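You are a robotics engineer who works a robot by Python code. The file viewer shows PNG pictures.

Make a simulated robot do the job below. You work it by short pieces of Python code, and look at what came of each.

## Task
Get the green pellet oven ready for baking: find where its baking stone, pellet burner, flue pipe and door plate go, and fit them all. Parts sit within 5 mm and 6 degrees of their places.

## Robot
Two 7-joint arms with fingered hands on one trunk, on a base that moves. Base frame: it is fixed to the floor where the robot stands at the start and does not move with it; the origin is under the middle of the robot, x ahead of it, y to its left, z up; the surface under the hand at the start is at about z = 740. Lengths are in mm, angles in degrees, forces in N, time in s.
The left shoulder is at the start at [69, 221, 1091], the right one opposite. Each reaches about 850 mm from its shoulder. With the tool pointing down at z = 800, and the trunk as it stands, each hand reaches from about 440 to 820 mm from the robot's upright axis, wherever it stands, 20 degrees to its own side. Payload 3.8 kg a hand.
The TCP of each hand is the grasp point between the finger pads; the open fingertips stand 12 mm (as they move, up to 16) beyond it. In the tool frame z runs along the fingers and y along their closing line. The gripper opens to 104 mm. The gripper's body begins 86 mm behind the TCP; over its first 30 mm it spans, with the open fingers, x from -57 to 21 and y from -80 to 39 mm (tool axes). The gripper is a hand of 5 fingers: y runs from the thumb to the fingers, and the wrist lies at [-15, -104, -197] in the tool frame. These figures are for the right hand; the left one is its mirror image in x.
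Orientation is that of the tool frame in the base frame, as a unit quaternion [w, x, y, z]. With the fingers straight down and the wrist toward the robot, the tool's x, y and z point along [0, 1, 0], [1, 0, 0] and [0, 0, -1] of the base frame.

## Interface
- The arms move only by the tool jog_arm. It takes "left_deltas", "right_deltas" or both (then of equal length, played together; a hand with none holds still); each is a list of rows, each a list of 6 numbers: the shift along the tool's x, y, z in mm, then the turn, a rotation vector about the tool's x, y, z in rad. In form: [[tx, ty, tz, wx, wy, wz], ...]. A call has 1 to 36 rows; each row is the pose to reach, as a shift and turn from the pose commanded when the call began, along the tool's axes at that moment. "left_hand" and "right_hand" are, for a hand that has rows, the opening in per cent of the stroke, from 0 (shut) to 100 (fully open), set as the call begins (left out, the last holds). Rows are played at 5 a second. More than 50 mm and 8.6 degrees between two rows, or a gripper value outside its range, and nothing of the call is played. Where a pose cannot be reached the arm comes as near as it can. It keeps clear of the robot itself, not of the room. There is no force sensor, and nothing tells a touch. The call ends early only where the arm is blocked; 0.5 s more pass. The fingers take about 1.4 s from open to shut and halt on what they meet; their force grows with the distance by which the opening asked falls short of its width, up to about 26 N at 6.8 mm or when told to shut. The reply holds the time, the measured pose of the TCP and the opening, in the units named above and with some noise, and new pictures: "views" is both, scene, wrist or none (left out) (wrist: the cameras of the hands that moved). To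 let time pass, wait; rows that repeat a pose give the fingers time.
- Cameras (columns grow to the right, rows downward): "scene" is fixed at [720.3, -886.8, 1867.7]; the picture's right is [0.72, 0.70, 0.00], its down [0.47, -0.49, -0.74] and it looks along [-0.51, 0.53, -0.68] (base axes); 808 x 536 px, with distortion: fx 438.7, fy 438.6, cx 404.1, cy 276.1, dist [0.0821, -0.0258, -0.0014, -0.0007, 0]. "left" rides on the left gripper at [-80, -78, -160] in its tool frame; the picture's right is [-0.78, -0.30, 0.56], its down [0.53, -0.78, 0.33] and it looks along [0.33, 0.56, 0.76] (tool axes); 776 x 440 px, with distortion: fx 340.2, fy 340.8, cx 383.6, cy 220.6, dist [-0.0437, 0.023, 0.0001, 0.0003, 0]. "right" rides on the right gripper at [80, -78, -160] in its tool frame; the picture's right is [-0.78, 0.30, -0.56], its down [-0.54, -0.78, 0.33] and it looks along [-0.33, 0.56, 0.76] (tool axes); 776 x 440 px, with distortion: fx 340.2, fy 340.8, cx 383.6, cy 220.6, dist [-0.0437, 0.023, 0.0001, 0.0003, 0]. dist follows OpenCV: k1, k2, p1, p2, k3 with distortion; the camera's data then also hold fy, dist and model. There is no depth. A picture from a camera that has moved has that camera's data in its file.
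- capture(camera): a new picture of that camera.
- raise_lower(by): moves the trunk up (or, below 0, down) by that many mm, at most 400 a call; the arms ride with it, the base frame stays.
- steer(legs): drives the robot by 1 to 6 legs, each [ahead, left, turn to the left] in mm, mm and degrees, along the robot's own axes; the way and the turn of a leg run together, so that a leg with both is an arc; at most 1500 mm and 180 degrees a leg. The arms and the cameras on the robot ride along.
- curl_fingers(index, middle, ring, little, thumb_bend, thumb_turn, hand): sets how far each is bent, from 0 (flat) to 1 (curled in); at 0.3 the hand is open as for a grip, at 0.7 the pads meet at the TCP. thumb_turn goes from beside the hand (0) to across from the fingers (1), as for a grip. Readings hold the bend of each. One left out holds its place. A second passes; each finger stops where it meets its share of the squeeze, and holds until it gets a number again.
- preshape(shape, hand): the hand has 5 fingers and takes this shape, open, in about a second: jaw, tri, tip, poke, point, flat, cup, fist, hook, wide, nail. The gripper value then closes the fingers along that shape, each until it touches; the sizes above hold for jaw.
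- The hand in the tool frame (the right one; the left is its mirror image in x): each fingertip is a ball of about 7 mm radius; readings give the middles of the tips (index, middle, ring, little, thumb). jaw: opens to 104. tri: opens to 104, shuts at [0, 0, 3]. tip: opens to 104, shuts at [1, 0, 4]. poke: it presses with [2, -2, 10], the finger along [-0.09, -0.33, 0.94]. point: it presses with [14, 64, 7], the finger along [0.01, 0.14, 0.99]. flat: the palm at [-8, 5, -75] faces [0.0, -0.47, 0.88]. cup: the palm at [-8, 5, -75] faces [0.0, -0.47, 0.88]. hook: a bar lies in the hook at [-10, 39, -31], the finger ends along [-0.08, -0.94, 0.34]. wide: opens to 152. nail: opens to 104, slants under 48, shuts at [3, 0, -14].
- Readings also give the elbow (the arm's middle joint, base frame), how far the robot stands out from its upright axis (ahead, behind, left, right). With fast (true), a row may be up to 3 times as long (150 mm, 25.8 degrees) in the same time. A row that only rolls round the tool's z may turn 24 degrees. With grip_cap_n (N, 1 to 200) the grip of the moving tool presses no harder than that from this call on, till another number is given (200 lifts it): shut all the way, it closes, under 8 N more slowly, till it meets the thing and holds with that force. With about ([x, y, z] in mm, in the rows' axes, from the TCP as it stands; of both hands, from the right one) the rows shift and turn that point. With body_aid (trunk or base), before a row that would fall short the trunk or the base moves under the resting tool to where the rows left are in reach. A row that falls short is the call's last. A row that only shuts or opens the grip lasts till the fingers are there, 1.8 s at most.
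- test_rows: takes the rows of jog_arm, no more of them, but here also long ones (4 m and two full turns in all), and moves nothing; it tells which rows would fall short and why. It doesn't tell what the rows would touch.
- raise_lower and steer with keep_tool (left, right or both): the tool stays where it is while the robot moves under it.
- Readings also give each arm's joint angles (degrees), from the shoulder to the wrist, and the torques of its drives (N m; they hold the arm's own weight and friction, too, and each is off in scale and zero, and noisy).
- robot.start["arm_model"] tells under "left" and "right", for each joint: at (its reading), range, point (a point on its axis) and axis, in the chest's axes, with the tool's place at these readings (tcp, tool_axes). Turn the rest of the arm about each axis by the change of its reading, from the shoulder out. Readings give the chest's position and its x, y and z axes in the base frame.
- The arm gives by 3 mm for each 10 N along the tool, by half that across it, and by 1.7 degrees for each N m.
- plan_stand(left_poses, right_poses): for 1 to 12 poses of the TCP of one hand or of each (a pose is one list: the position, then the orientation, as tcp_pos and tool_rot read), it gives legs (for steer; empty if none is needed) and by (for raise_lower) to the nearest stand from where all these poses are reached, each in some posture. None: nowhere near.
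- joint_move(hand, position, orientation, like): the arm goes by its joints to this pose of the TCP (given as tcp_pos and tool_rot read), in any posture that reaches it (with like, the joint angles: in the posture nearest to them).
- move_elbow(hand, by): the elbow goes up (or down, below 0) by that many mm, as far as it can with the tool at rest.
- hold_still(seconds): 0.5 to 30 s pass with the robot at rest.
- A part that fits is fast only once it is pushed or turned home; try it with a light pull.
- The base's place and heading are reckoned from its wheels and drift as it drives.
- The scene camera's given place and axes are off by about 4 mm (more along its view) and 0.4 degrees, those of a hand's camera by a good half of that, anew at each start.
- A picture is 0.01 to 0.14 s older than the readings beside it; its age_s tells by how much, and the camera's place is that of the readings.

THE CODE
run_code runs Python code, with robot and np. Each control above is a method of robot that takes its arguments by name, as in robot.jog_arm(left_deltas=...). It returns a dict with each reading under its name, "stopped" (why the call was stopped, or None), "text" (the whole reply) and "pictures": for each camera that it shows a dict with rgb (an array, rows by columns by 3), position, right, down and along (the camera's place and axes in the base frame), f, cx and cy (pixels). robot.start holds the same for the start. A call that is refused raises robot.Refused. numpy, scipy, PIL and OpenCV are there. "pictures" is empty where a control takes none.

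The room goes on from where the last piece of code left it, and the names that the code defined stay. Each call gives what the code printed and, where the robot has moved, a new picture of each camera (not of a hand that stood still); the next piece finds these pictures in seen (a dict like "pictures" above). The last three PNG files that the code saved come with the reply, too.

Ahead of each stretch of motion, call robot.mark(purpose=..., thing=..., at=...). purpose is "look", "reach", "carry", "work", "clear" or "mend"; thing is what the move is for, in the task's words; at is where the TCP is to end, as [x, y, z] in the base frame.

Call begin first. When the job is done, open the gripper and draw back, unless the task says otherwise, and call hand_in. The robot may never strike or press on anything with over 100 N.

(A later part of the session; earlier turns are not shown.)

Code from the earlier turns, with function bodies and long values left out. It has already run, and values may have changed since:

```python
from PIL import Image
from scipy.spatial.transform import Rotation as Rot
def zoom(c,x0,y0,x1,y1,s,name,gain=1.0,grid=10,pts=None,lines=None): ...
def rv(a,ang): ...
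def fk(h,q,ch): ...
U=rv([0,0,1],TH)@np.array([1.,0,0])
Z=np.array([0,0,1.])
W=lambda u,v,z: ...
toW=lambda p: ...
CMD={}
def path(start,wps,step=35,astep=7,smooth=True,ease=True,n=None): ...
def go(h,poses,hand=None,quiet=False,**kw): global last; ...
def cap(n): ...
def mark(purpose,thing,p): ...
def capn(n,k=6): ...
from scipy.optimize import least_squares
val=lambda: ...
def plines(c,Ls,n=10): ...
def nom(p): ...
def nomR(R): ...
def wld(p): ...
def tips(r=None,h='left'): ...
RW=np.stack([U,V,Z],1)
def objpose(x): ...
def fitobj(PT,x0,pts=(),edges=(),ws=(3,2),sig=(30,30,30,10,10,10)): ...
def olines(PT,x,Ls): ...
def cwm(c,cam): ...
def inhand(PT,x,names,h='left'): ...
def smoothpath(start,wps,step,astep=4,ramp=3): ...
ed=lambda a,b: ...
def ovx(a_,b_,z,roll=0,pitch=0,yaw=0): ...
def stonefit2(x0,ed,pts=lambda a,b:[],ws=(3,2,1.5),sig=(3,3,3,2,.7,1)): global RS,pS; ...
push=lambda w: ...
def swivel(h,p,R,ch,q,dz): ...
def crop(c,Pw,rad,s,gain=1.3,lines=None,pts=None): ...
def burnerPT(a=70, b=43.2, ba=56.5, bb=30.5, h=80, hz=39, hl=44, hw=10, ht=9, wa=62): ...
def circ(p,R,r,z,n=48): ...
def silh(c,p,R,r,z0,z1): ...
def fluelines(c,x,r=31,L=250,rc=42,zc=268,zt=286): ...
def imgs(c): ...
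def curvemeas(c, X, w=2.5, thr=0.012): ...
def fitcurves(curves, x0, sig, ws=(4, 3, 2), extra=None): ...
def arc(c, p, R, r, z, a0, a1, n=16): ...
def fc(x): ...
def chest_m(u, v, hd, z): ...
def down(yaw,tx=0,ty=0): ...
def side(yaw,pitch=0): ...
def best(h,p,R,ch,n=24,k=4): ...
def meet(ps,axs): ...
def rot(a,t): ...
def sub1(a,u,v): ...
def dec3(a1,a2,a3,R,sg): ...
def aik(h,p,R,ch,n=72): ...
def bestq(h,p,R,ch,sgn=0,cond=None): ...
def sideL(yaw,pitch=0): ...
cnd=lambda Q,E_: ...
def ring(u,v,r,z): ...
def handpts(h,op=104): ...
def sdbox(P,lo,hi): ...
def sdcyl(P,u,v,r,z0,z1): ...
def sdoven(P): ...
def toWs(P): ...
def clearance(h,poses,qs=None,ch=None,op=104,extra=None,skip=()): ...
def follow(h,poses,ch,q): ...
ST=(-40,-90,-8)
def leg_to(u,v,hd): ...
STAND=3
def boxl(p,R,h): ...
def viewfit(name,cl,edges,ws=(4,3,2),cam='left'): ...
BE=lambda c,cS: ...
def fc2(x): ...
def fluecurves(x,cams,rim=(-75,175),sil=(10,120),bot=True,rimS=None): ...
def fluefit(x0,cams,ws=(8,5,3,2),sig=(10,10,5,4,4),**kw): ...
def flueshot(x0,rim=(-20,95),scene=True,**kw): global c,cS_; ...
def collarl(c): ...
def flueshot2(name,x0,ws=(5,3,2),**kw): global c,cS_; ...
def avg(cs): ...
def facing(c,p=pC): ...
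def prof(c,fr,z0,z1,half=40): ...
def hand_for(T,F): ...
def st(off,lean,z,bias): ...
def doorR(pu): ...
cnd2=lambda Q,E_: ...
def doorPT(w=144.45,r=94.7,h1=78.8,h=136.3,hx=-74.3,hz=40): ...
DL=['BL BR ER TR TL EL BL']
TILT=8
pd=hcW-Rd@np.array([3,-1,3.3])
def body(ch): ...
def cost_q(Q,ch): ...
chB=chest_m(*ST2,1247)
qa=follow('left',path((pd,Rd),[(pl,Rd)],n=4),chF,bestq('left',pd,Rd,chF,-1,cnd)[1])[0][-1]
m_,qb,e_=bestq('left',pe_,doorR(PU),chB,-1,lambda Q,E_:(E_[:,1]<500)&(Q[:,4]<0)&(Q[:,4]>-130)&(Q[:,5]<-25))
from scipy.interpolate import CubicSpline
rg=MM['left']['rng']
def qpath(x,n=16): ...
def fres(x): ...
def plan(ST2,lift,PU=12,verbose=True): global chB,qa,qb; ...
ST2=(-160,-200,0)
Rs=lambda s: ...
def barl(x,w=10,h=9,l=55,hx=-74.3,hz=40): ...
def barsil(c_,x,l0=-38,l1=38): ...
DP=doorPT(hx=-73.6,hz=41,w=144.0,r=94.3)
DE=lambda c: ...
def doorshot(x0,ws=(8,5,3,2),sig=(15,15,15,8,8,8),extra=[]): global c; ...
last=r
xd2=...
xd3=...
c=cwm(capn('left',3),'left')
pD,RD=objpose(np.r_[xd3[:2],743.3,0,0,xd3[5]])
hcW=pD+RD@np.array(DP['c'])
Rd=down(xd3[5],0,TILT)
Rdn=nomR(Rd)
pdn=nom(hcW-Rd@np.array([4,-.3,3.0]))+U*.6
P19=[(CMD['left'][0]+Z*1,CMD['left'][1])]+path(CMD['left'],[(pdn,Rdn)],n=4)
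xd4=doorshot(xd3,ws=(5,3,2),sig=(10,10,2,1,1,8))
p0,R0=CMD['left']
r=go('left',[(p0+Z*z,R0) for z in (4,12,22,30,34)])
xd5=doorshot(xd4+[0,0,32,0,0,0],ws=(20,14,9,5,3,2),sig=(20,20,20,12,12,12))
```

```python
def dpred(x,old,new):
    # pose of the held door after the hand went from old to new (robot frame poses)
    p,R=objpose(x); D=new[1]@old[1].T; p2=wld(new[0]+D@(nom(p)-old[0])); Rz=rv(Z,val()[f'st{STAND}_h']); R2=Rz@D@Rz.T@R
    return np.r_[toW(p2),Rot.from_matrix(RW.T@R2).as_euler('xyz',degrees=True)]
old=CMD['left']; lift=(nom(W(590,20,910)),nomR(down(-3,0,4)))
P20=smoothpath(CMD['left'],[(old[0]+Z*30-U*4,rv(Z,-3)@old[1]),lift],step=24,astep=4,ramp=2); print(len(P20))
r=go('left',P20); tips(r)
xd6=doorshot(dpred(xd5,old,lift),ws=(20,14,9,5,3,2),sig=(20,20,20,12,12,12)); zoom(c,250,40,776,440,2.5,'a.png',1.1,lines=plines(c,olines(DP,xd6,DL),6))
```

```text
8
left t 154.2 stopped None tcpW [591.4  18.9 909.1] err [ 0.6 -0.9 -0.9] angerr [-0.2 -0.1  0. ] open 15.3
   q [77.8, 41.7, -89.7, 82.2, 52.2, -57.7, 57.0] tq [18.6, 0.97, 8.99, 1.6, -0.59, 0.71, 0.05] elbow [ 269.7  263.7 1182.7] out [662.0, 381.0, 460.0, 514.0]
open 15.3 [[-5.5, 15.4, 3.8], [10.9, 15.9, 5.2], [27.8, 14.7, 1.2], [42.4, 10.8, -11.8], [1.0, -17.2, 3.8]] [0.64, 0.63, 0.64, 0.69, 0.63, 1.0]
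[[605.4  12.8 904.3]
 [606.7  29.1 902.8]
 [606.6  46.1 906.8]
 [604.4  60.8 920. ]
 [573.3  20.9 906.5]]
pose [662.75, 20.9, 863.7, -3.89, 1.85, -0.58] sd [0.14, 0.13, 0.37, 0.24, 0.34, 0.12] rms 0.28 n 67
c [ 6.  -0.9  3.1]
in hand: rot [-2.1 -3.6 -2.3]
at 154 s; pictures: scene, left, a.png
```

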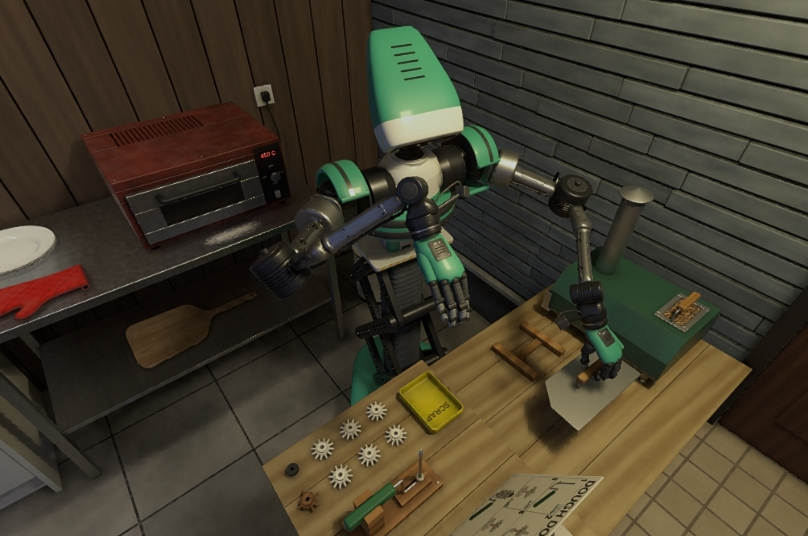

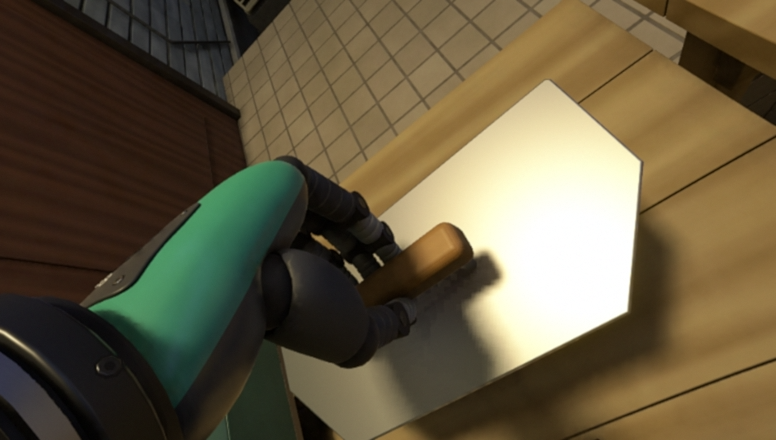

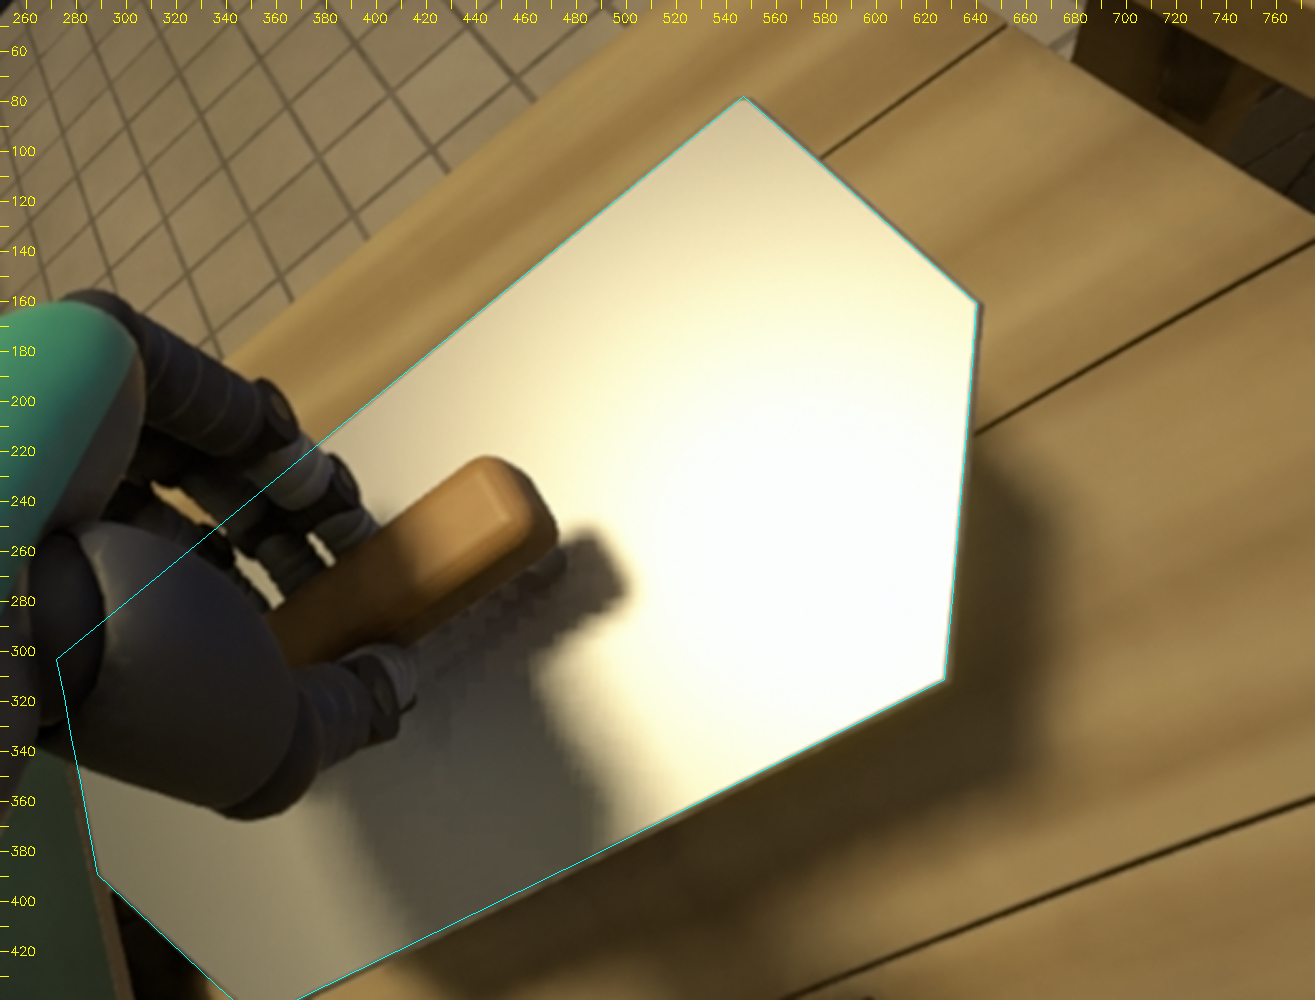

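```python
import inspect
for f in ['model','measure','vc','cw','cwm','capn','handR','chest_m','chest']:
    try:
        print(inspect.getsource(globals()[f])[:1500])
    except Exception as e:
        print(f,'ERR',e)
print(last['left_joint angles'],last['robot x, y, heading'],last['chest position'],last['stands out'], last['trunk travel left (down, up)'])
print(toW(CMD['left'][0]), toW(pd), ST, ST2 if 'ST2' in globals() else None)
print(val())
```

```text
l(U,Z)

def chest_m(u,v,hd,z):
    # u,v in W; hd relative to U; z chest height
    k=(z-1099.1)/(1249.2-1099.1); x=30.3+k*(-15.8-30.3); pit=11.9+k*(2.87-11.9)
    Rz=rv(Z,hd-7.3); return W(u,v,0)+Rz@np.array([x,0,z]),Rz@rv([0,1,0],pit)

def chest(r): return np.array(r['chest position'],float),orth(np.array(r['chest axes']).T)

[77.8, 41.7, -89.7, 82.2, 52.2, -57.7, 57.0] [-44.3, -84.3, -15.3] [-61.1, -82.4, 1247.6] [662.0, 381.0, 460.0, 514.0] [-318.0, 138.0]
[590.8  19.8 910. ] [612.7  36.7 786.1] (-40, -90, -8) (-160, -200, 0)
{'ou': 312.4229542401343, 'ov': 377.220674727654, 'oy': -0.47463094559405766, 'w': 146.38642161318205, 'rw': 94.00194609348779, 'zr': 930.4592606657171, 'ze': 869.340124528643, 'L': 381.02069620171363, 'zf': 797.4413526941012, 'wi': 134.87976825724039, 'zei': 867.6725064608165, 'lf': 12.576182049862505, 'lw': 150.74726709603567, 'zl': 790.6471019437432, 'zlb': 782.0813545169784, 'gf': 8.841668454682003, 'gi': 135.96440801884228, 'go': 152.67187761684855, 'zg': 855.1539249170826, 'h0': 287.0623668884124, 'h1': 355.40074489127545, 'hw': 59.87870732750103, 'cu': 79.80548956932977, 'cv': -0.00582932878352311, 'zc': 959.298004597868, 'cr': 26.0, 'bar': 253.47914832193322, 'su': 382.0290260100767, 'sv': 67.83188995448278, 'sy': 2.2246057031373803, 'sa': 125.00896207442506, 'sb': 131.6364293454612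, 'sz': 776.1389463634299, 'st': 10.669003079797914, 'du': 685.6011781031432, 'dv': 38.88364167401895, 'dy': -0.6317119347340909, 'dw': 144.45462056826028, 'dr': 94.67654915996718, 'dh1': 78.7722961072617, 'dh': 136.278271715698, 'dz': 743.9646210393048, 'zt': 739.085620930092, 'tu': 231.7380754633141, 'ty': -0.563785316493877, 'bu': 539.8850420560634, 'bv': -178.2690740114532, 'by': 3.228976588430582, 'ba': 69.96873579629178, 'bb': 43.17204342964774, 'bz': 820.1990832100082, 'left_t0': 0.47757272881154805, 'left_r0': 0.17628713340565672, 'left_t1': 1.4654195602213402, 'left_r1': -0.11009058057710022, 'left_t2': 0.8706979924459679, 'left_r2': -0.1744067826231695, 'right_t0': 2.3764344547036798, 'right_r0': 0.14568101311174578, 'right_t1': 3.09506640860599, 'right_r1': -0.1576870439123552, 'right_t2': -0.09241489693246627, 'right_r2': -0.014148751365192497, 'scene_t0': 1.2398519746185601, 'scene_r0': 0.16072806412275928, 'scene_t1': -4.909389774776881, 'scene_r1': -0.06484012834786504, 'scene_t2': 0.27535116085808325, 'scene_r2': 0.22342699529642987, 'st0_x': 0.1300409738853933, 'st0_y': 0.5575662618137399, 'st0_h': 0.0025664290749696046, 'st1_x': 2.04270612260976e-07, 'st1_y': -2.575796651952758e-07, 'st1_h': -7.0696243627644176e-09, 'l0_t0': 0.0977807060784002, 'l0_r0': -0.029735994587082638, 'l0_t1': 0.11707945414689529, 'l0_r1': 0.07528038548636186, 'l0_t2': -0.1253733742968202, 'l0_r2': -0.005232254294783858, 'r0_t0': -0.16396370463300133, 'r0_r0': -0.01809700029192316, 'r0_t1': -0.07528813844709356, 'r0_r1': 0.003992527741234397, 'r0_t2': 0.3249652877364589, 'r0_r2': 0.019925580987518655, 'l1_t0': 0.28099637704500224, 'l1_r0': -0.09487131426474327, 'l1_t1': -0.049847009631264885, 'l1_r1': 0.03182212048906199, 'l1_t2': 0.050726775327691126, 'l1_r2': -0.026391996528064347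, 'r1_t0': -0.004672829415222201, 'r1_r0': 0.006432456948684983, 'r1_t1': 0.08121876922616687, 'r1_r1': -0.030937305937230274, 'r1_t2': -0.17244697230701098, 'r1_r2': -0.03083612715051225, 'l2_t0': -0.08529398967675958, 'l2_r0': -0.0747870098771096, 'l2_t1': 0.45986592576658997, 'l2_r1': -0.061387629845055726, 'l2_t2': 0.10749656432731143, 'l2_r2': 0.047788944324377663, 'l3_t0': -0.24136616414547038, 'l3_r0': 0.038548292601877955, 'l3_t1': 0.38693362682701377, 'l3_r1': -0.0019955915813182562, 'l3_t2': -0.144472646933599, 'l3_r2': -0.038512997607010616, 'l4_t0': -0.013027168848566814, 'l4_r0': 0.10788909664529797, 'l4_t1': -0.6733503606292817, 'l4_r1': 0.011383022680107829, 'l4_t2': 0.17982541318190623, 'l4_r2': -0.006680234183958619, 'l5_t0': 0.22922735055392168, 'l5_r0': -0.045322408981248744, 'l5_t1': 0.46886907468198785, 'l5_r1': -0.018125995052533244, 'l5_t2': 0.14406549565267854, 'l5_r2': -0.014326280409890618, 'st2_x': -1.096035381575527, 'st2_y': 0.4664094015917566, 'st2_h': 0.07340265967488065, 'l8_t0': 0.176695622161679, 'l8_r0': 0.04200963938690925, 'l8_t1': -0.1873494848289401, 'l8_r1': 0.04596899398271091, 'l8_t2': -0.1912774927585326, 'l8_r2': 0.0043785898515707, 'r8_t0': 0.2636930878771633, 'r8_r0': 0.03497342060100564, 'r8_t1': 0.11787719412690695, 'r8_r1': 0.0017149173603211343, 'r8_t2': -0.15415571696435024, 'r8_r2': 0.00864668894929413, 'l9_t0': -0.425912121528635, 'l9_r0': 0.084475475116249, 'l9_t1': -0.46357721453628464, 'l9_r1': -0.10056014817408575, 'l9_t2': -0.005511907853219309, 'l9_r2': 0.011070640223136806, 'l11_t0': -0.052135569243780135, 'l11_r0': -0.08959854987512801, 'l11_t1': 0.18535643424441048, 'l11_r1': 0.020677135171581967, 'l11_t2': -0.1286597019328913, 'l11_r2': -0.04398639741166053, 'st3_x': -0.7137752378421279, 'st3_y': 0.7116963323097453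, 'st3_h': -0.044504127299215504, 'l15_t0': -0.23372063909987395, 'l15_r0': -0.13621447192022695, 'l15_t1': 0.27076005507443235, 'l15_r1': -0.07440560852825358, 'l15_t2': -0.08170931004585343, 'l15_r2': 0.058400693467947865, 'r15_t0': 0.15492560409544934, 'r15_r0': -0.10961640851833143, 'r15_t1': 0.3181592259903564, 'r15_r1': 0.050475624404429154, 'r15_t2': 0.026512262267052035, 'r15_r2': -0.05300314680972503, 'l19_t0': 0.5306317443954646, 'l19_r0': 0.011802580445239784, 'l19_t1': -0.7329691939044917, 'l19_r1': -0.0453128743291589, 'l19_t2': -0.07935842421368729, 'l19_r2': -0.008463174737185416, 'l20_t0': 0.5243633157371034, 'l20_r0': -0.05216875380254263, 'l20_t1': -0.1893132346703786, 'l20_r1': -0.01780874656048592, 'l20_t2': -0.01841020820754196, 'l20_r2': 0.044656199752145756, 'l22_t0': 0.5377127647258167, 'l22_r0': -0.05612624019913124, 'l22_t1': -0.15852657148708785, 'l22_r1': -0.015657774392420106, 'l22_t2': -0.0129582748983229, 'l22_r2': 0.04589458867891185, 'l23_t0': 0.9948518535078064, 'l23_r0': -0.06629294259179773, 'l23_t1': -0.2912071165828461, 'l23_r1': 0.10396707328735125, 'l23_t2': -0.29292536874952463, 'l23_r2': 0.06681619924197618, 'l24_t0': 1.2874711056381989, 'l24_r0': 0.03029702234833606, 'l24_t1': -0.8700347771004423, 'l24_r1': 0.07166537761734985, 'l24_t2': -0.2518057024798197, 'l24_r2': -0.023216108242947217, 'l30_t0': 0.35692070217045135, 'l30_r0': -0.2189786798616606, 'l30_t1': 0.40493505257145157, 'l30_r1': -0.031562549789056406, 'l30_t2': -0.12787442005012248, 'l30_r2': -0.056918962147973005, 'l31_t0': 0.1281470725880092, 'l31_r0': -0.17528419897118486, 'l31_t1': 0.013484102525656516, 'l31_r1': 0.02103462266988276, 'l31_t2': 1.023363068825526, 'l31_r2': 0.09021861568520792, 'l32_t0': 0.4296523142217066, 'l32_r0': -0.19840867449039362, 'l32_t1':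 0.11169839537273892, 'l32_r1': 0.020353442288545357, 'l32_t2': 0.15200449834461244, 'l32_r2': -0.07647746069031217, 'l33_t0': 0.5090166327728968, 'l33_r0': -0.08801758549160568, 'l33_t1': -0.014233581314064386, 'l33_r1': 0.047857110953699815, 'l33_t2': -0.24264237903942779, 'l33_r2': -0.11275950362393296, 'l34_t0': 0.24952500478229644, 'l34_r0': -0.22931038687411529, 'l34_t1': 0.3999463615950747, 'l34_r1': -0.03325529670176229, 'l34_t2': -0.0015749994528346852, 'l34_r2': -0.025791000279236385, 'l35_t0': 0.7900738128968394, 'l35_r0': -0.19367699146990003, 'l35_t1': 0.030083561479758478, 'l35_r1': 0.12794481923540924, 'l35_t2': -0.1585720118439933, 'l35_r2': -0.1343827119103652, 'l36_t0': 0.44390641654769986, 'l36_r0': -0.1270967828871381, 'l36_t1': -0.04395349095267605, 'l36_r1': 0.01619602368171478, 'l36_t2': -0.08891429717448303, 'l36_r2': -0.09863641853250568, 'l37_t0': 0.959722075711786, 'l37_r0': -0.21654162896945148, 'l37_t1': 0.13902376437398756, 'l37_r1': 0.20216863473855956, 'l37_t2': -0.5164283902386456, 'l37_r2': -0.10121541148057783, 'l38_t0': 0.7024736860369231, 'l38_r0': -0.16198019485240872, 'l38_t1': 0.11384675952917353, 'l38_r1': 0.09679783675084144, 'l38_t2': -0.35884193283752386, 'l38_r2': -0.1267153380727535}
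at 154 s; pictures: none, as the robot has not moved
```

```python
ST2=(-160,-200,0)
cs=cap('scene'); Image.fromarray(cs['rgb']).resize((1616,1072),Image.LANCZOS).save('a.png')
cl=cap('left'); Image.fromarray(cl['rgb']).resize((1552,880),Image.LANCZOS).save('b.png')
def plan2(ST2,PU=12,pe_=None,verbose=True):
    global qa,qb,chB
    chB=chest_m(*ST2,1247); qa=np.array(last['left_joint angles'])
    if pe_ is None: pe_=W(236,377,946)
    Qs,El,mg=aik('left',pe_,doorR(PU),chB); ok=(Qs[:,5]<-24)&(Qs[:,4]<0)&(np.array([toW(e)[1] for e in El])<500)
    i=np.argmin(np.where(ok,np.linalg.norm(Qs-qa,axis=1)-2*np.minimum(mg,30),1e9)); qb=Qs[i]
    x0=np.r_[qa+(qb-qa)/3,qa+(qb-qa)*2/3]; x0[3]+=25; x0[10]+=20
    s=least_squares(fres,x0,max_nfev=25,diff_step=1e-3); Q=qpath(s.x,13); pen,nm=cost_q(Q,chB)
    drive=np.array([cost_q([qa],chest_m(*(np.array(ST)*(1-t)+np.array(ST2)*t),1247))[0][0] for t in np.linspace(0,1,6)]).min(0)
    print(nm); print(ST2,'cost',round(s.cost),'q4max',Q[:,3].max().round(),'q6max',Q[:,5].max().round(),'clear',pen[:-1].min(0).round(),'drive',drive.round(),'end',qb.round())
    if verbose:
        for q,pe in zip(Q,pen): p,R,pts,_=fk('left',q,chB); print(np.round(q),np.round(toW(p)),np.round(toW(R[:,2])*100),np.round(toW(R[:,1])*100),np.round(pe))
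    return s.x
xs=plan2(ST2,12,W(222,377,950))
print(leg_to(*ST2))
```

```text
['table', 'wall', 'oven', 'flue', 'rest', 'body']
(-160, -200, 0) cost 3404 q4max 130.0 q6max -21.0 clear [ 65. 125.  49. 115.  72. 145.] drive [122. 283.  62.  65.  95. 167.] end [ 31. 106. -87. 102. -96. -35.   8.]
[ 78.  42. -90.  82.  52. -58.  57.] [445.  -5. 910.] [  -7.   -1. -100.] [99.  8. -7.] [122. 354.  80. 215.  95. 167.]
[ 76.  47. -91.  92.  36. -52.  60.] [442.   3. 913.] [ 12.   8. -99.] [99. -6. 12.] [106. 331.  75. 206.  84. 177.]
[ 73.  54. -93. 101.  19. -46.  63.] [430.   5. 922.] [ 31.  13. -94.] [ 93. -23.  28.] [100. 308.  82. 206.  80. 183.]
[ 71.  62. -94. 110.   1. -41.  67.] [409.  12. 937.] [ 49.  14. -86.] [ 82. -40.  40.] [100. 283.  97. 207.  75. 179.]
[ 69.  71. -96. 117. -20. -35.  72.] [378.  33. 954.] [ 64.  15. -75.] [ 68. -57.  47.] [104. 259.  98. 192.  77. 174.]
[ 66.  83. -99. 123. -44. -30.  78.] [337.  70. 966.] [ 76.  19. -62.] [ 53. -73.  43.] [106. 239.  99. 159.  79. 160.]
[  63.   96. -100.  128.  -68.  -25.   83.] [288. 116. 970.] [ 83.  24. -50.] [ 41. -87.  26.] [ 91. 232.  72. 132.  72. 145.]
[  60.  107. -102.  130.  -89.  -22.   84.] [240. 166. 966.] [ 87.  30. -39.] [ 32. -95.  -0.] [ 78. 238.  49. 125.  84. 173.]
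[  56.  115. -102.  129. -104.  -21.   80.] [203. 218. 961.] [ 90.  33. -28.] [ 24. -92. -31.] [ 65. 249.  82. 132. 115. 197.]
[  50.  118. -100.  125. -110.  -22.   69.] [186. 265. 957.] [ 94.  31. -15.] [ 17. -79. -59.] [ 68. 233.  78. 138. 164. 227.]
[  44.  116.  -96.  119. -109.  -25.   52.] [189. 307. 956.] [97. 23. -1.] [ 13. -58. -80.] [ 73. 180.  68. 130. 187. 235.]
[  38.  112.  -92.  111. -104.  -30.   31.] [204. 343. 955.] [99. 12. 12.] [ 15. -31. -94.] [ 98. 125.  56. 115. 176. 242.]
[ 31. 106. -87. 102. -96. -35.   8.] [222. 377. 950.] [98. -1. 21.] [ 21.  -0. -98.] [139.  89.  38. 100. 144. 248.]
[-117.9, -120.1, 8.0]
at 154 s; pictures: a.png, b.png
```

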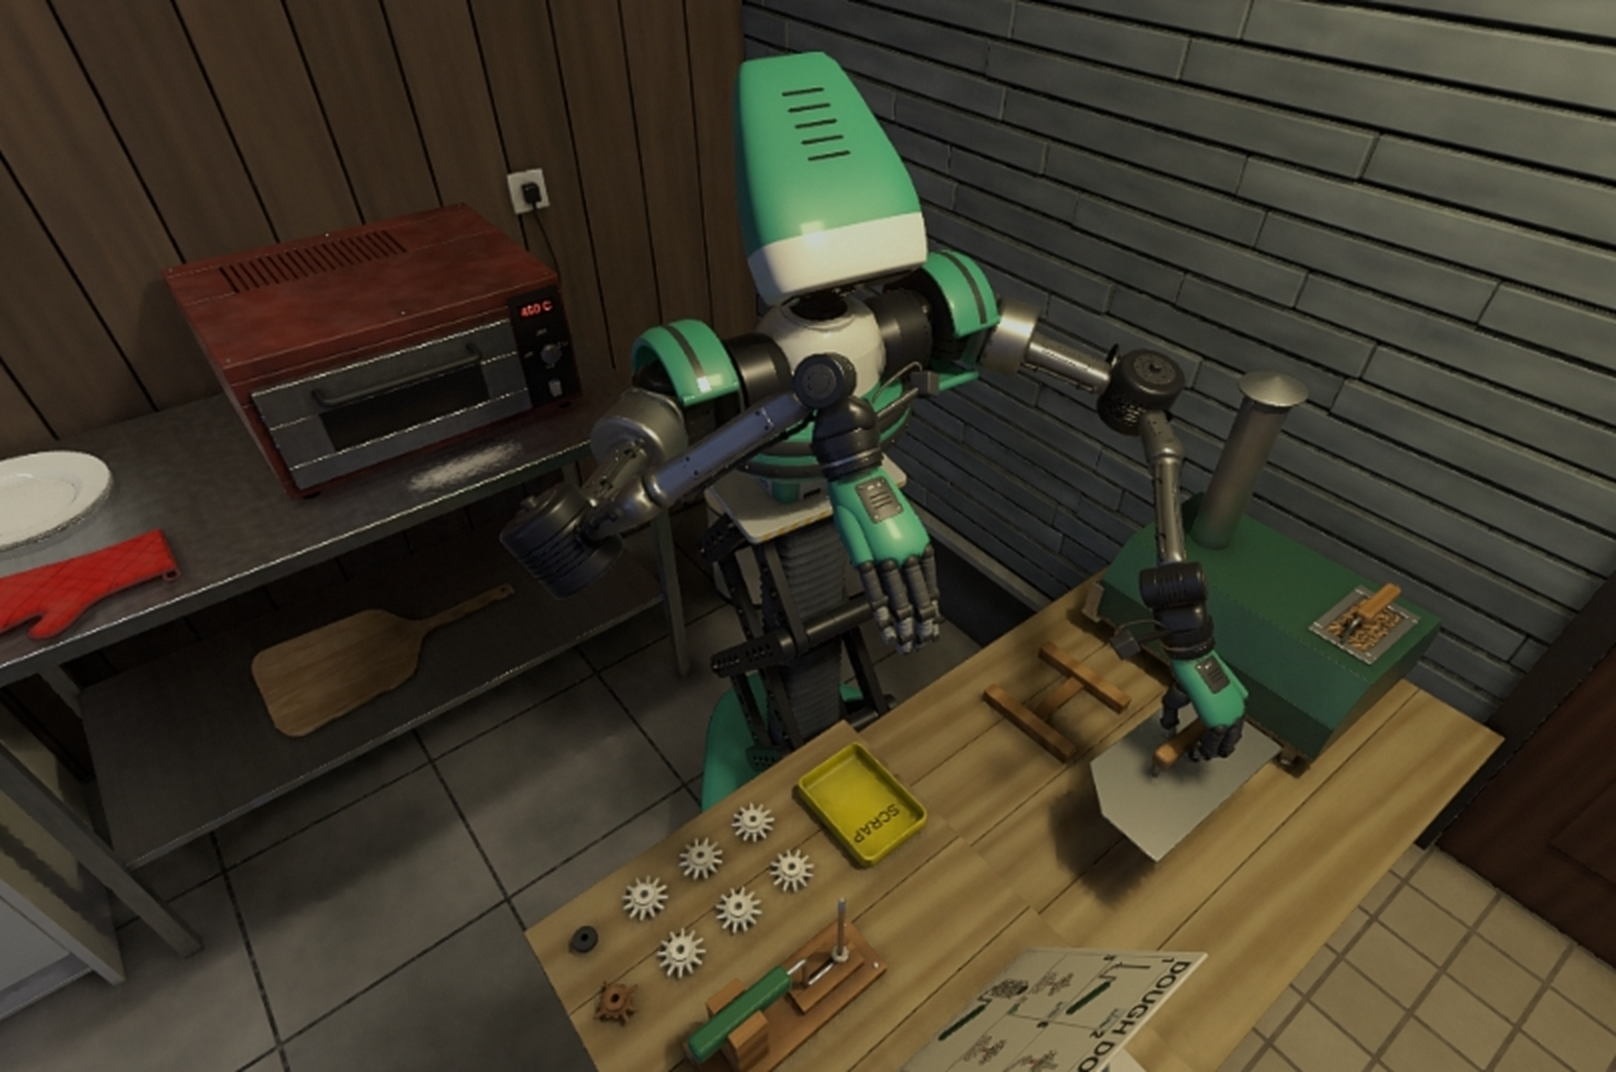

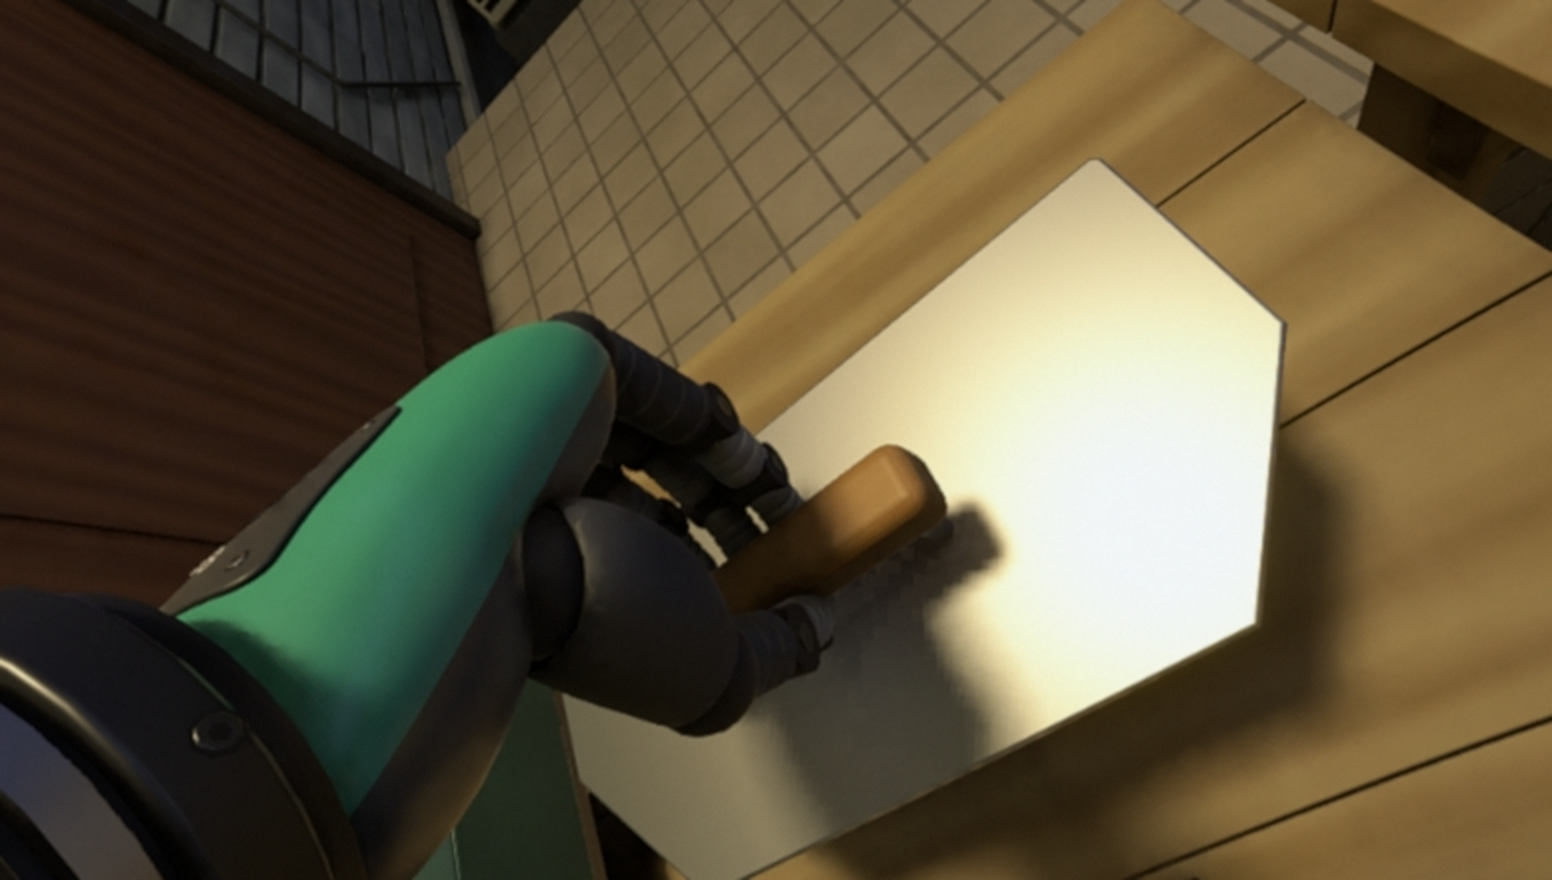

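```python
print(rg)
for j in robot.start['arm_model']['left']['joints'] if 'joints' in robot.start['arm_model']['left'] else []: print(j)
print(robot.start['arm_model']['left'] if 'joints' not in robot.start['arm_model']['left'] else '')
Q=qpath(xs,13)
print([round(float(fk('left',q,chB)[1][2,0]),2) for q in Q])
```

```text
[[ -66.  170.]
 [ -23.  147.]
 [-147.  147.]
 [   2.  144.]
 [-164.  164.]
 [-115.  115.]
 [-172.  172.]]
{'at': [78.64, 38.81, -27.0, 104.37, 49.49, -110.91, 32.25], 'range': [[-66.0, 170.0], [-23.0, 147.0], [-147.0, 147.0], [2.0, 144.0], [-164.0, 164.0], [-115.0, 115.0], [-172.0, 172.0]], 'point': [[39.6, 152.1, 0.2], [39.6, 221.1, 0.2], [106.6, 276.0, -13.2], [276.2, 393.6, -20.4], [327.7, 356.7, 68.4], [383.5, 245.6, 253.5], [425.0, 245.6, 217.3]], 'axis': [[0.0, -1.0, 0.0], [0.1967, 0.0, 0.9805], [-0.764, -0.6267, 0.1532], [0.4582, -0.6943, -0.555], [-0.2504, 0.4983, -0.8301], [-0.3508, -0.8458, -0.4019], [-0.7535, 0.0001, 0.6574]], 'slides': [False, False, False, False, False, False, False], 'tcp': [526.4, 230.5, 82.0], 'tool_axes': [[0.0001, 1.0, -0.0002], [0.9785, 0.0, 0.2061], [0.2061, -0.0002, -0.9785]]}
[-0.0, 0.09, 0.19, 0.31, 0.47, 0.65, 0.82, 0.92, 0.91, 0.8, 0.6, 0.33, -0.0]
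at 154 s; pictures: none, as the robot has not moved
```

```python
import time
NK=4
def qpath2(x,n=18): return CubicSpline(np.linspace(0,1,NK+2),np.vstack([qa,x.reshape(NK,7),qb]),bc_type='natural')(np.linspace(0,1,n))
def fres2(x,xl=.3):
    Q=qpath2(x); pen,_=cost_q(Q,chB); PR=[fk('left',q,chB)[:2] for q in Q]
    dp=np.diff([a[0] for a in PR],axis=0); dr=[np.degrees(Rot.from_matrix(b[1]@a[1].T).as_rotvec()) for a,b in zip(PR[:-1],PR[1:])]
    lim=np.minimum(70,pen[-1]+np.linspace(300,0,len(Q))[:,None]); lim=np.minimum(lim,pen[0]+np.linspace(0,300,len(Q))[:,None])
    mg=np.minimum(Q-rg[:,0],rg[:,1]-Q); xz=np.array([abs(a[1][2,0]) for a in PR])
    return np.r_[np.clip(lim-pen,0,None).ravel()*1.0,dp.ravel()*.25,np.ravel(dr)*1.0,np.diff(Q,axis=0).ravel()*.5,np.clip(20-mg,0,None).ravel()*2,np.clip(Q[:,5]+22,0,None)*2,np.clip(xz-xl,0,None)*300]
def report(Q):
    pen,nm=cost_q(Q,chB); print(nm)
    for q,pe in zip(Q,pen): p,R,pts,_=fk('left',q,chB); print(np.round(q),np.round(toW(p)),np.round(toW(R[:,2])*100),np.round(toW(R[:,1])*100),'xz',round(R[2,0],2),np.round(pe))
t0=time.time()
x0=qpath(xs,NK+2)[1:-1].ravel()
s=least_squares(fres2,x0,max_nfev=25,diff_step=1e-3); xs2=s.x; print(s.cost,time.time()-t0); report(qpath2(xs2))
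```

```text
5390.03458200155 6.746912240982056
['table', 'wall', 'oven', 'flue', 'rest', 'body']
[ 78.  42. -90.  82.  52. -58.  57.] [445.  -5. 910.] [  -7.   -1. -100.] [99.  8. -7.] xz -0.0 [122. 354.  80. 215.  95. 167.]
[ 77.  48. -92.  91.  46. -53.  60.] [429.   6. 907.] [   2.    1. -100.] [100.   1.   2.] xz 0.01 [112. 329.  74. 204.  86. 179.]
[ 76.  54. -94.  99.  38. -48.  62.] [406.   9. 903.] [   9.    1. -100.] [99. -9.  9.] xz 0.02 [103. 307.  72. 202.  78. 188.]
[ 72.  60. -94. 106.  30. -43.  63.] [381.   5. 901.] [ 17.  -1. -99.] [ 97. -19.  17.] xz 0.02 [ 97. 288.  78. 208.  72. 187.]
[ 66.  65. -90. 113.  20. -38.  63.] [357.  -1. 903.] [ 26.  -3. -97.] [ 92. -29.  25.] xz 0.05 [ 93. 274.  89. 216.  69. 174.]
[ 57.  70. -83. 118.   9. -33.  64.] [336.  -2. 908.] [ 35.  -4. -93.] [ 85. -40.  34.] xz 0.11 [ 89. 262.  97. 219.  70. 165.]
[ 46.  75. -76. 122.  -4. -28.  65.] [312.   3. 910.] [ 44.  -3. -90.] [ 77. -50.  39.] xz 0.2 [ 82. 252.  99. 218.  73. 151.]
[ 35.  79. -70. 125. -17. -24.  70.] [282.  14. 901.] [ 48.  -2. -88.] [ 71. -58.  40.] xz 0.26 [ 69. 244.  96. 214.  75. 119.]
[ 25.  85. -66. 127. -30. -20.  79.] [241.  30. 879.] [ 46.  -2. -89.] [ 67. -64.  36.] xz 0.29 [ 67. 237.  81. 212.  76.  82.]
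[ 14.  91. -63. 128. -42. -18.  87.] [187.  59. 848.] [ 38.   3. -92.] [ 66. -70.  26.] xz 0.29 [ 66. 233.  57. 214.  79.  54.]
[  2.  99. -60. 129. -52. -16.  93.] [124. 107. 819.] [ 29.  13. -95.] [ 63. -77.   8.] xz 0.3 [ 68. 234.  61. 224.  73.  69.]
[-11. 109. -56. 129. -58. -16.  91.] [ 62. 169. 804.] [ 22.  30. -93.] [ 50. -85. -15.] xz 0.33 [ 65. 242.  83. 235.  89.  65.]
[-24. 119. -52. 128. -62. -17.  84.] [ 25. 231. 807.] [ 25.  45. -86.] [ 25. -89. -39.] xz 0.33 [ 69. 260. 111. 240. 126. 157.]
[-31. 127. -50. 126. -66. -20.  71.] [ 26. 281. 820.] [ 40.  51. -76.] [ -4. -82. -57.] xz 0.31 [ 81. 229. 124. 230. 145. 206.]
[-28. 128. -53. 122. -71. -23.  57.] [ 63. 329. 846.] [ 63.  48. -61.] [-21. -66. -73.] xz 0.31 [ 91. 163. 103. 189. 148. 203.]
[-15. 124. -61. 116. -78. -27.  41.] [113. 374. 887.] [ 84.  39. -37.] [-18. -44. -88.] xz 0.3 [110. 102.  86. 148. 159. 215.]
[  6. 116. -74. 109. -87. -31.  25.] [160. 396. 924.] [97. 23. -8.] [ -3. -22. -98.] xz 0.21 [106.  66.  74. 132. 167. 234.]
[ 31. 106. -87. 102. -96. -35.   8.] [222. 377. 950.] [98. -1. 21.] [ 21.  -0. -98.] xz -0.0 [139.  89.  38. 100. 144. 248.]
at 154 s; pictures: none, as the robot has not moved
```

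```python
for st in [(-160,-200,0),(-160,-120,0),(-160,-200,15),(-160,-250,-10)]:
    ch=chest_m(*st,1247); print(st)
    for z,pu in ((946,12),(868,8)):
        Qs,El,mg=aik('left',W(250,377,z),doorR(pu),ch,n=24)
        for q,e,m in zip(Qs,El,mg):
            if m>3: print('  ',z,np.round(q),np.round(toW(e)),round(m))
```

```text
10. -127.] [-216.  292. 1138.] 45
   868 [  51.   75.  -92.   80.   60.   16. -159.] [-189.  304. 1173.] 13
   868 [  82.   71. -133.   80.   80.   25. -168.] [-155.  308. 1203.] 4
   868 [  85.    6.  137.   80.  150.   78. -138.] [  67.  140. 1184.] 10
   868 [  39.   -9.   77.   80. -155.   80.  -93.] [ -18.   47. 1011.] 9
   868 [  29.   -6.   64.   80. -145.   76.  -85.] [-57.  52. 987.] 17
   868 [  20.   -1.   53.   80. -135.   70.  -78.] [-98.  66. 971.] 22
   868 [  13.    6.   42.   80. -126.   63.  -72.] [-138.   88.  965.] 29
   868 [   7.   14.   32.   80. -117.   55.  -66.] [-175.  115.  968.] 37
   868 [   2.   23.   23.   80. -108.   47.  -62.] [-205.  147.  981.] 46
   868 [ -2.  33.  13.  80.  82. -38. 121.] [-228.  181. 1002.] 51
   868 [ -4.  43.   3.  80.  93. -29. 122.] [-241.  215. 1031.] 50
   868 [ -3.  53.  -8.  80. 109. -20. 118.] [-243.  246. 1064.] 54
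   868 [  2.  63. -24.  80. 139. -12.  99.] [-235.  272. 1101.] 25
   868 [  51.   75.  -92.   80. -120.  -16.   21.] [-189.  304. 1173.] 44
   868 [  82.   71. -133.   80. -100.  -25.   12.] [-155.  308. 1203.] 14
   868 [ 85.   6. 137.  80. -30. -78.  42.] [  67.  140. 1184.] 10
   868 [ 78.  -1. 126.  80. -19. -82.  51.] [  70.  109. 1150.] 21
   868 [ 69.  -6. 115.  80.  -8. -84.  60.] [  61.   82. 1114.] 17
   868 [ 59. -10. 102.  80.   3. -85.  69.] [  43.   62. 1077.] 13
   868 [ 49. -11.  89.  80.  14. -83.  78.] [  16.   50. 1042.] 12
   868 [ 39.  -9.  77.  80.  25. -80.  87.] [ -18.   47. 1011.] 14
   868 [ 29.  -6.  64.  80.  35. -76.  95.] [-57.  52. 987.] 17
   868 [ 20.  -1.  53.  80.  45. -70. 102.] [-98.  66. 971.] 22
   868 [ 13.   6.  42.  80.  54. -63. 108.] [-138.   88.  965.] 29
   868 [  7.  14.  32.  80.  63. -55. 114.] [-175.  115.  968.] 37
   868 [  2.  23.  23.  80.  72. -47. 118.] [-205.  147.  981.] 46
(-160, -250, -10)
   946 [ 122.  138. -132.   89.  -39.   26.  -84.] [-224.  202. 1130.] 9
   946 [ 110.  130. -133.   89.   -6.   22. -107.] [-212.  224. 1174.] 14
   946 [  97.  123. -133.   89.   28.   24. -133.] [-188.  241. 1216.] 14
   946 [  79.  115. -127.   89.   54.   30. -149.] [-154.  251. 1252.] 20
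   946 [  55.  110. -115.   89.   72.   39. -157.] [-112.  254. 1281.] 15
   946 [  20.  107.  -92.   89.   85.   49. -160.] [ -65.  250. 1300.] 12
   946 [ -16.  109.  -68.   89.   96.   59. -159.] [ -16.  238. 1307.] 13
   946 [ -42.  115.  -54.   89.  107.   69. -157.] [  32.  220. 1304.] 15
   946 [ -60.  122.  -48.   89.  117.   78. -153.] [  75.  197. 1288.] 6
   946 [ 122.  138. -132.   89.  142.  -26.   96.] [-224.  202. 1130.] 9
   946 [  97.  123. -133.   89. -152.  -24.   47.] [-188.  241. 1216.] 12
   946 [  79.  115. -127.   89. -126.  -30.   31.] [-154.  251. 1252.] 20
   946 [  55.  110. -115.   89. -108.  -39.   23.] [-112.  254. 1281.] 32
   946 [ 20. 107. -92.  89. -95. -49.  20.] [ -65.  250. 1300.] 40
   946 [-16. 109. -68.  89. -84. -59.  21.] [ -16.  238. 1307.] 38
   946 [-42. 115. -54.  89. -73. -69.  23.] [  32.  220. 1304.] 24
   946 [-60. 122. -48.  89. -63. -78.  27.] [  75.  197. 1288.] 6
   946 [-26.  23.  62.  89. -89.  52. -64.] [-185.  119. 1012.] 40
   946 [-36.  29.  56.  89. -77.  43. -66.] [-210.  147. 1046.] 30
   946 [-47.  35.  52.  89. -61.  33. -71.] [-223.  176. 1086.] 19
   946 [-58.  42.  48.  89. -39.  26. -84.] [-224.  202. 1130.] 8
   946 [ 164.   71.  112.   89.   96.   59. -159.] [ -16.  238. 1307.] 6
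   946 [ 138.   65.  126.   89.  107.   69. -157.] [  32.  220. 1304.] 15
   946 [ 120.   58.  132.   89.  117.   78. -153.] [  75.  197. 1288.] 15
   946 [ 106.   51.  133.   89.  127.   86. -148.] [ 110.  170. 1263.] 14
   946 [  94.   43.  132.   89.  139.   94. -141.] [ 135.  142. 1229.] 15
   946 [  83.   36.  129.   89.  151.   99. -133.] [ 148.  114. 1189.] 13
   946 [  41.   15.  106.   89. -155.  101.  -94.] [  79.   38. 1023.] 9
   946 [  29.   13.   98.   89. -143.   96.  -85.] [ 37.  35. 994.] 19
   946 [  18.   12.   90.   89. -131.   89.  -78.] [-10.  39. 975.] 26
   946 [   7.   13.   83.   89. -120.   81.  -72.] [-59.  51. 968.] 34
   946 [  -4.   15.   75.   89. -110.   72.  -68.] [-107.   69.  971.] 38
   946 [ -15.   18.   68.   89. -100.   62.  -65.] [-150.   92.  986.] 41
   946 [-26.  23.  62.  89.  91. -52. 116.] [-185.  119. 1012.] 40
   946 [-36.  29.  56.  89. 103. -43. 114.] [-210.  147. 1046.] 30
   946 [-47.  35.  52.  89. 119. -33. 109.] [-223.  176. 1086.] 19
   946 [-58.  42.  48.  89. 142. -26.  96.] [-224.  202. 1130.] 8
   946 [164.  71. 112.  89. -84. -59.  21.] [ -16.  238. 1307.] 6
   946 [138.  65. 126.  89. -73. -69.  23.] [  32.  220. 1304.] 21
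   946 [120.  58. 132.  89. -63. -78.  27.] [  75.  197. 1288.] 15
   946 [106.  51. 133.  89. -53. -86.  32.] [ 110.  170. 1263.] 14
   946 [ 94.  43. 132.  89. -41. -94.  39.] [ 135.  142. 1229.] 15
   946 [ 83.  36. 129.  89. -29. -99.  47.] [ 148.  114. 1189.] 16
   946 [  73.   29.  124.   89.  -16. -103.   56.] [ 149.   87. 1145.] 12
   946 [  62.   24.  119.   89.   -2. -105.   66.] [ 137.   65. 1101.] 10
   946 [  51.   19.  113.   89.   11. -104.   77.] [ 113.   48. 1059.] 11
   946 [  41.   15.  106.   89.   25. -101.   86.] [  79.   38. 1023.] 14
   946 [ 29.  13.  98.  89.  37. -96.  95.] [ 37.  35. 994.] 19
   946 [ 18.  12.  90.  89.  49. -89. 102.] [-10.  39. 975.] 26
   946 [  7.  13.  83.  89.  60. -81. 108.] [-59.  51. 968.] 34
   946 [ -4.  15.  75.  89.  70. -72. 112.] [-107.   69.  971.] 38
   946 [-15.  18.  68.  89.  80. -62. 115.] [-150.   92.  986.] 41
   868 [ 137.  141. -140.   78.  -52.   30.  -84.] [-200.  183. 1079.] 6
   868 [  74.   99. -140.   78.   75.   41. -158.] [ -78.  256. 1232.] 7
   868 [ -10.   96.  -67.   78.   89.   50. -160.] [ -35.  250. 1244.] 12
   868 [ -59.  103.  -31.   78.  100.   59. -159.] [   7.  238. 1246.] 7
   868 [ 137.  141. -140.   78.  128.  -30.   96.] [-200.  183. 1079.] 6
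   868 [  74.   99. -140.   78. -105.  -41.   22.] [ -78.  256. 1232.] 7
   868 [-10.  96. -67.  78. -91. -50.  20.] [ -35.  250. 1244.] 51
   868 [-59. 103. -31.  78. -80. -59.  21.] [   7.  238. 1246.] 7
   868 [-26.  25.  54.  78. -84.  47. -73.] [-177.  126. 1014.] 40
   868 [-34.  32.  47.  78. -70.  38. -76.] [-194.  155. 1044.] 32
   868 [-43.  39.  40.  78. -52.  30. -84.] [-200.  183. 1079.] 23
   868 [-51.  47.  35.  78. -26.  25. -99.] [-194.  208. 1115.] 15
   868 [ -60.   55.   30.   78.    6.   23. -120.] [-178.  230. 1151.] 6
   868 [  78.   43.  143.   78.  144.   88. -140.] [ 125.  139. 1170.] 4
   868 [  69.   35.  137.   78.  157.   93. -132.] [ 131.  111. 1135.] 7
   868 [  33.   15.  106.   78. -152.   91.  -98.] [  49.   40. 1003.] 12
   868 [  23.   13.   97.   78. -140.   86.  -90.] [  9.  38. 982.] 24
   868 [  13.   12.   88.   78. -129.   80.  -84.] [-33.  44. 970.] 35
   868 [   3.   13.   79.   78. -118.   73.  -79.] [-76.  57. 968.] 36
   868 [  -7.   16.   70.   78. -107.   64.  -75.] [-116.   75.  974.] 39
   868 [-17.  20.  62.  78. -96.  56. -73.] [-151.   99.  990.] 43
   868 [-26.  25.  54.  78.  96. -47. 107.] [-177.  126. 1014.] 40
   868 [-34.  32.  47.  78. 110. -38. 104.] [-194.  155. 1044.] 32
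   868 [-43.  39.  40.  78. 128. -30.  96.] [-200.  183. 1079.] 23
   868 [-51.  47.  35.  78. 154. -25.  81.] [-194.  208. 1115.] 10
   868 [ 78.  43. 143.  78. -36. -88.  40.] [ 125.  139. 1170.] 4
   868 [ 69.  35. 137.  78. -23. -93.  48.] [ 131.  111. 1135.] 10
   868 [ 61.  29. 130.  78. -11. -95.  56.] [ 125.   86. 1099.] 17
   868 [ 52.  23. 122.  78.   2. -96.  65.] [ 109.   65. 1063.] 19
   868 [ 43.  18. 114.  78.  15. -95.  74.] [  83.   49. 1030.] 20
   868 [ 33.  15. 106.  78.  28. -91.  82.] [  49.   40. 1003.] 24
   868 [ 23.  13.  97.  78.  40. -86.  90.] [  9.  38. 982.] 29
   868 [ 13.  12.  88.  78.  51. -80.  96.] [-33.  44. 970.] 35
   868 [  3.  13.  79.  78.  62. -73. 101.] [-76.  57. 968.] 36
   868 [ -7.  16.  70.  78.  73. -64. 105.] [-116.   75.  974.] 39
   868 [-17.  20.  62.  78.  84. -56. 107.] [-151.   99.  990.] 43
at 154 s; pictures: none, as the robot has not moved
```

```python
def planalt(st,qend,xl,pe_=None,PU=12,n=25):
    global qa,qb,chB
    chB=chest_m(*st,1247); qa=np.array(last['left_joint angles'])
    if pe_ is None: pe_=W(222,377,950)
    Qs,El,mg=aik('left',pe_,doorR(PU),chB); i=np.argmin(np.linalg.norm(Qs-qend,axis=1)); qb=Qs[i]
    x0=np.array([qa+(qb-qa)*t for t in np.linspace(0,1,NK+2)[1:-1]]); x0[:,3]+=20*np.sin(np.pi*np.linspace(0,1,NK+2)[1:-1])
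    s=least_squares(fres2,x0.ravel(),max_nfev=n,diff_step=1e-3,args=(xl,)); print(st,xl,'cost',round(s.cost)); report(qpath2(s.x,14)); return s.x
xa=planalt(ST2,[0,15,60,100,70,-65,112],.35)
xb=planalt(ST2,[-10,35,25,100,90,-40,115],.35)
```

```text
(-160, -200, 0) 0.35 cost 2225
['table', 'wall', 'oven', 'flue', 'rest', 'body']
[ 78.  42. -90.  82.  52. -58.  57.] [445.  -5. 910.] [  -7.   -1. -100.] [99.  8. -7.] xz -0.0 [122. 354.  80. 215.  95. 167.]
[ 67.  47. -73.  89.  55. -66.  64.] [412.  -2. 922.] [-14. -23. -96.] [ 94.  28. -20.] xz -0.18 [108. 332.  78. 214.  81. 173.]
[ 54.  51. -55.  95.  57. -74.  72.] [381.  16. 941.] [-15. -41. -90.] [ 84.  43. -34.] xz -0.28 [103. 314.  74. 210.  77. 180.]
[ 40.  53. -36. 101.  59. -81.  80.] [350.  37. 958.] [-12. -56. -82.] [ 71.  53. -47.] xz -0.33 [104. 302.  69. 205.  78. 185.]
[ 24.  53. -16. 107.  62. -87.  88.] [317.  62. 971.] [ -4. -68. -73.] [ 55.  59. -59.] xz -0.35 [108. 297.  96. 182. 101. 187.]
[  8.  51.   4. 113.  65. -91.  94.] [285.  94. 985.] [  8. -77. -63.] [ 39.  61. -69.] xz -0.35 [127. 298. 108. 166. 129. 187.]
[ -5.  47.  23. 118.  69. -94. 100.] [ 253.  129. 1007.] [ 22. -82. -53.] [ 27.  57. -77.] xz -0.35 [159. 305.  99. 130. 160. 180.]
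[-14.  41.  39. 122.  74. -95. 104.] [ 222.  165. 1030.] [ 39. -82. -42.] [ 19.  52. -83.] xz -0.35 [189. 292.  89. 130. 193. 166.]
[-22.  35.  51. 124.  78. -94. 107.] [ 195.  202. 1042.] [ 55. -77. -33.] [ 12.  46. -88.] xz -0.35 [208. 256.  63.  81. 220. 146.]
[-26.  29.  58. 124.  79. -91. 111.] [ 174.  241. 1040.] [ 71. -66. -24.] [  6.  39. -92.] xz -0.32 [212. 214.  71.  66. 236. 122.]
[-27.  23.  62. 122.  77. -86. 114.] [ 164.  282. 1028.] [ 85. -51. -14.] [  3.  31. -95.] xz -0.28 [202. 177.  70.  85. 234.  95.]
[-23.  17.  63. 117.  75. -81. 116.] [ 166.  325. 1010.] [ 94. -34.  -2.] [  5.  21. -98.] xz -0.22 [178. 145.  70. 116. 209.  70.]
[-15.  12.  62. 110.  71. -75. 117.] [185. 360. 983.] [ 98. -16.  10.] [ 12.  11. -99.] xz -0.13 [152. 105.  63. 125. 175.  47.]
[ -5.   8.  61. 102.  67. -69. 118.] [222. 377. 950.] [98. -1. 21.] [ 21.  -0. -98.] xz 0.0 [139.  89.  38. 100. 144.  24.]
(-160, -200, 0) 0.35 cost 2225
['table', 'wall', 'oven', 'flue', 'rest', 'body']
[ 78.  42. -90.  82.  52. -58.  57.] [445.  -5. 910.] [  -7.   -1. -100.] [99.  8. -7.] xz -0.0 [122. 354.  80. 215.  95. 167.]
[ 68.  45. -74.  86.  55. -65.  62.] [421.  -2. 921.] [-14. -20. -97.] [ 95.  26. -19.] xz -0.16 [111. 338.  77. 215.  84. 170.]
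[ 58.  48. -58.  90.  57. -73.  68.] [398.  12. 937.] [-16. -37. -91.] [ 86.  39. -31.] xz -0.26 [103. 325.  73. 208.  77. 174.]
[ 46.  50. -41.  95.  59. -80.  74.] [373.  31. 952.] [-15. -53. -84.] [ 75.  49. -44.] xz -0.32 [101. 315.  70. 205.  75. 176.]
[ 33.  50. -24.  99.  61. -86.  80.] [345.  54. 964.] [-10. -66. -75.] [ 61.  55. -57.] xz -0.35 [103. 309.  77. 175.  82. 177.]
[ 19.  49.  -6. 105.  65. -91.  87.] [315.  82. 977.] [ -1. -77. -64.] [ 47.  57. -68.] xz -0.35 [111. 306. 100. 152. 109. 179.]
[  6.  48.  12. 110.  69. -93.  94.] [283. 114. 998.] [ 13. -84. -53.] [ 34.  54. -77.] xz -0.35 [139. 305.  96. 126. 140. 180.]
[ -7.  45.  29. 116.  75. -93. 100.] [ 251.  144. 1020.] [ 29. -86. -41.] [ 24.  48. -84.] xz -0.35 [170. 299.  99. 109. 171. 176.]
[-19.  40.  43. 120.  81. -89. 105.] [ 220.  173. 1035.] [ 46. -84. -29.] [ 19.  41. -89.] xz -0.35 [192. 270.  87. 117. 196. 161.]
[-30.  32.  54. 124.  85. -82. 107.] [ 190.  209. 1038.] [ 65. -74. -16.] [ 17.  34. -92.] xz -0.35 [202. 234.  63.  73. 215. 133.]
[-38.  25.  60. 124.  88. -72. 109.] [ 167.  255. 1034.] [ 82. -57.  -4.] [ 15.  29. -94.] xz -0.33 [200. 196.  77.  77. 225. 104.]
[-39.  21.  60. 120.  89. -62. 113.] [ 164.  304. 1020.] [ 92. -37.   7.] [ 16.  22. -96.] xz -0.26 [184. 162.  76. 113. 207.  89.]
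[-36.  22.  54. 112.  89. -53. 118.] [185. 346. 991.] [ 97. -18.  16.] [ 18.  11. -98.] xz -0.14 [159. 120.  57. 123. 173.  91.]
[-29.  25.  47. 102.  87. -44. 125.] [222. 377. 950.] [98. -1. 21.] [ 21.  -0. -98.] xz 0.0 [139.  89.  38. 100. 144. 101.]
at 154 s; pictures: none, as the robot has not moved
```

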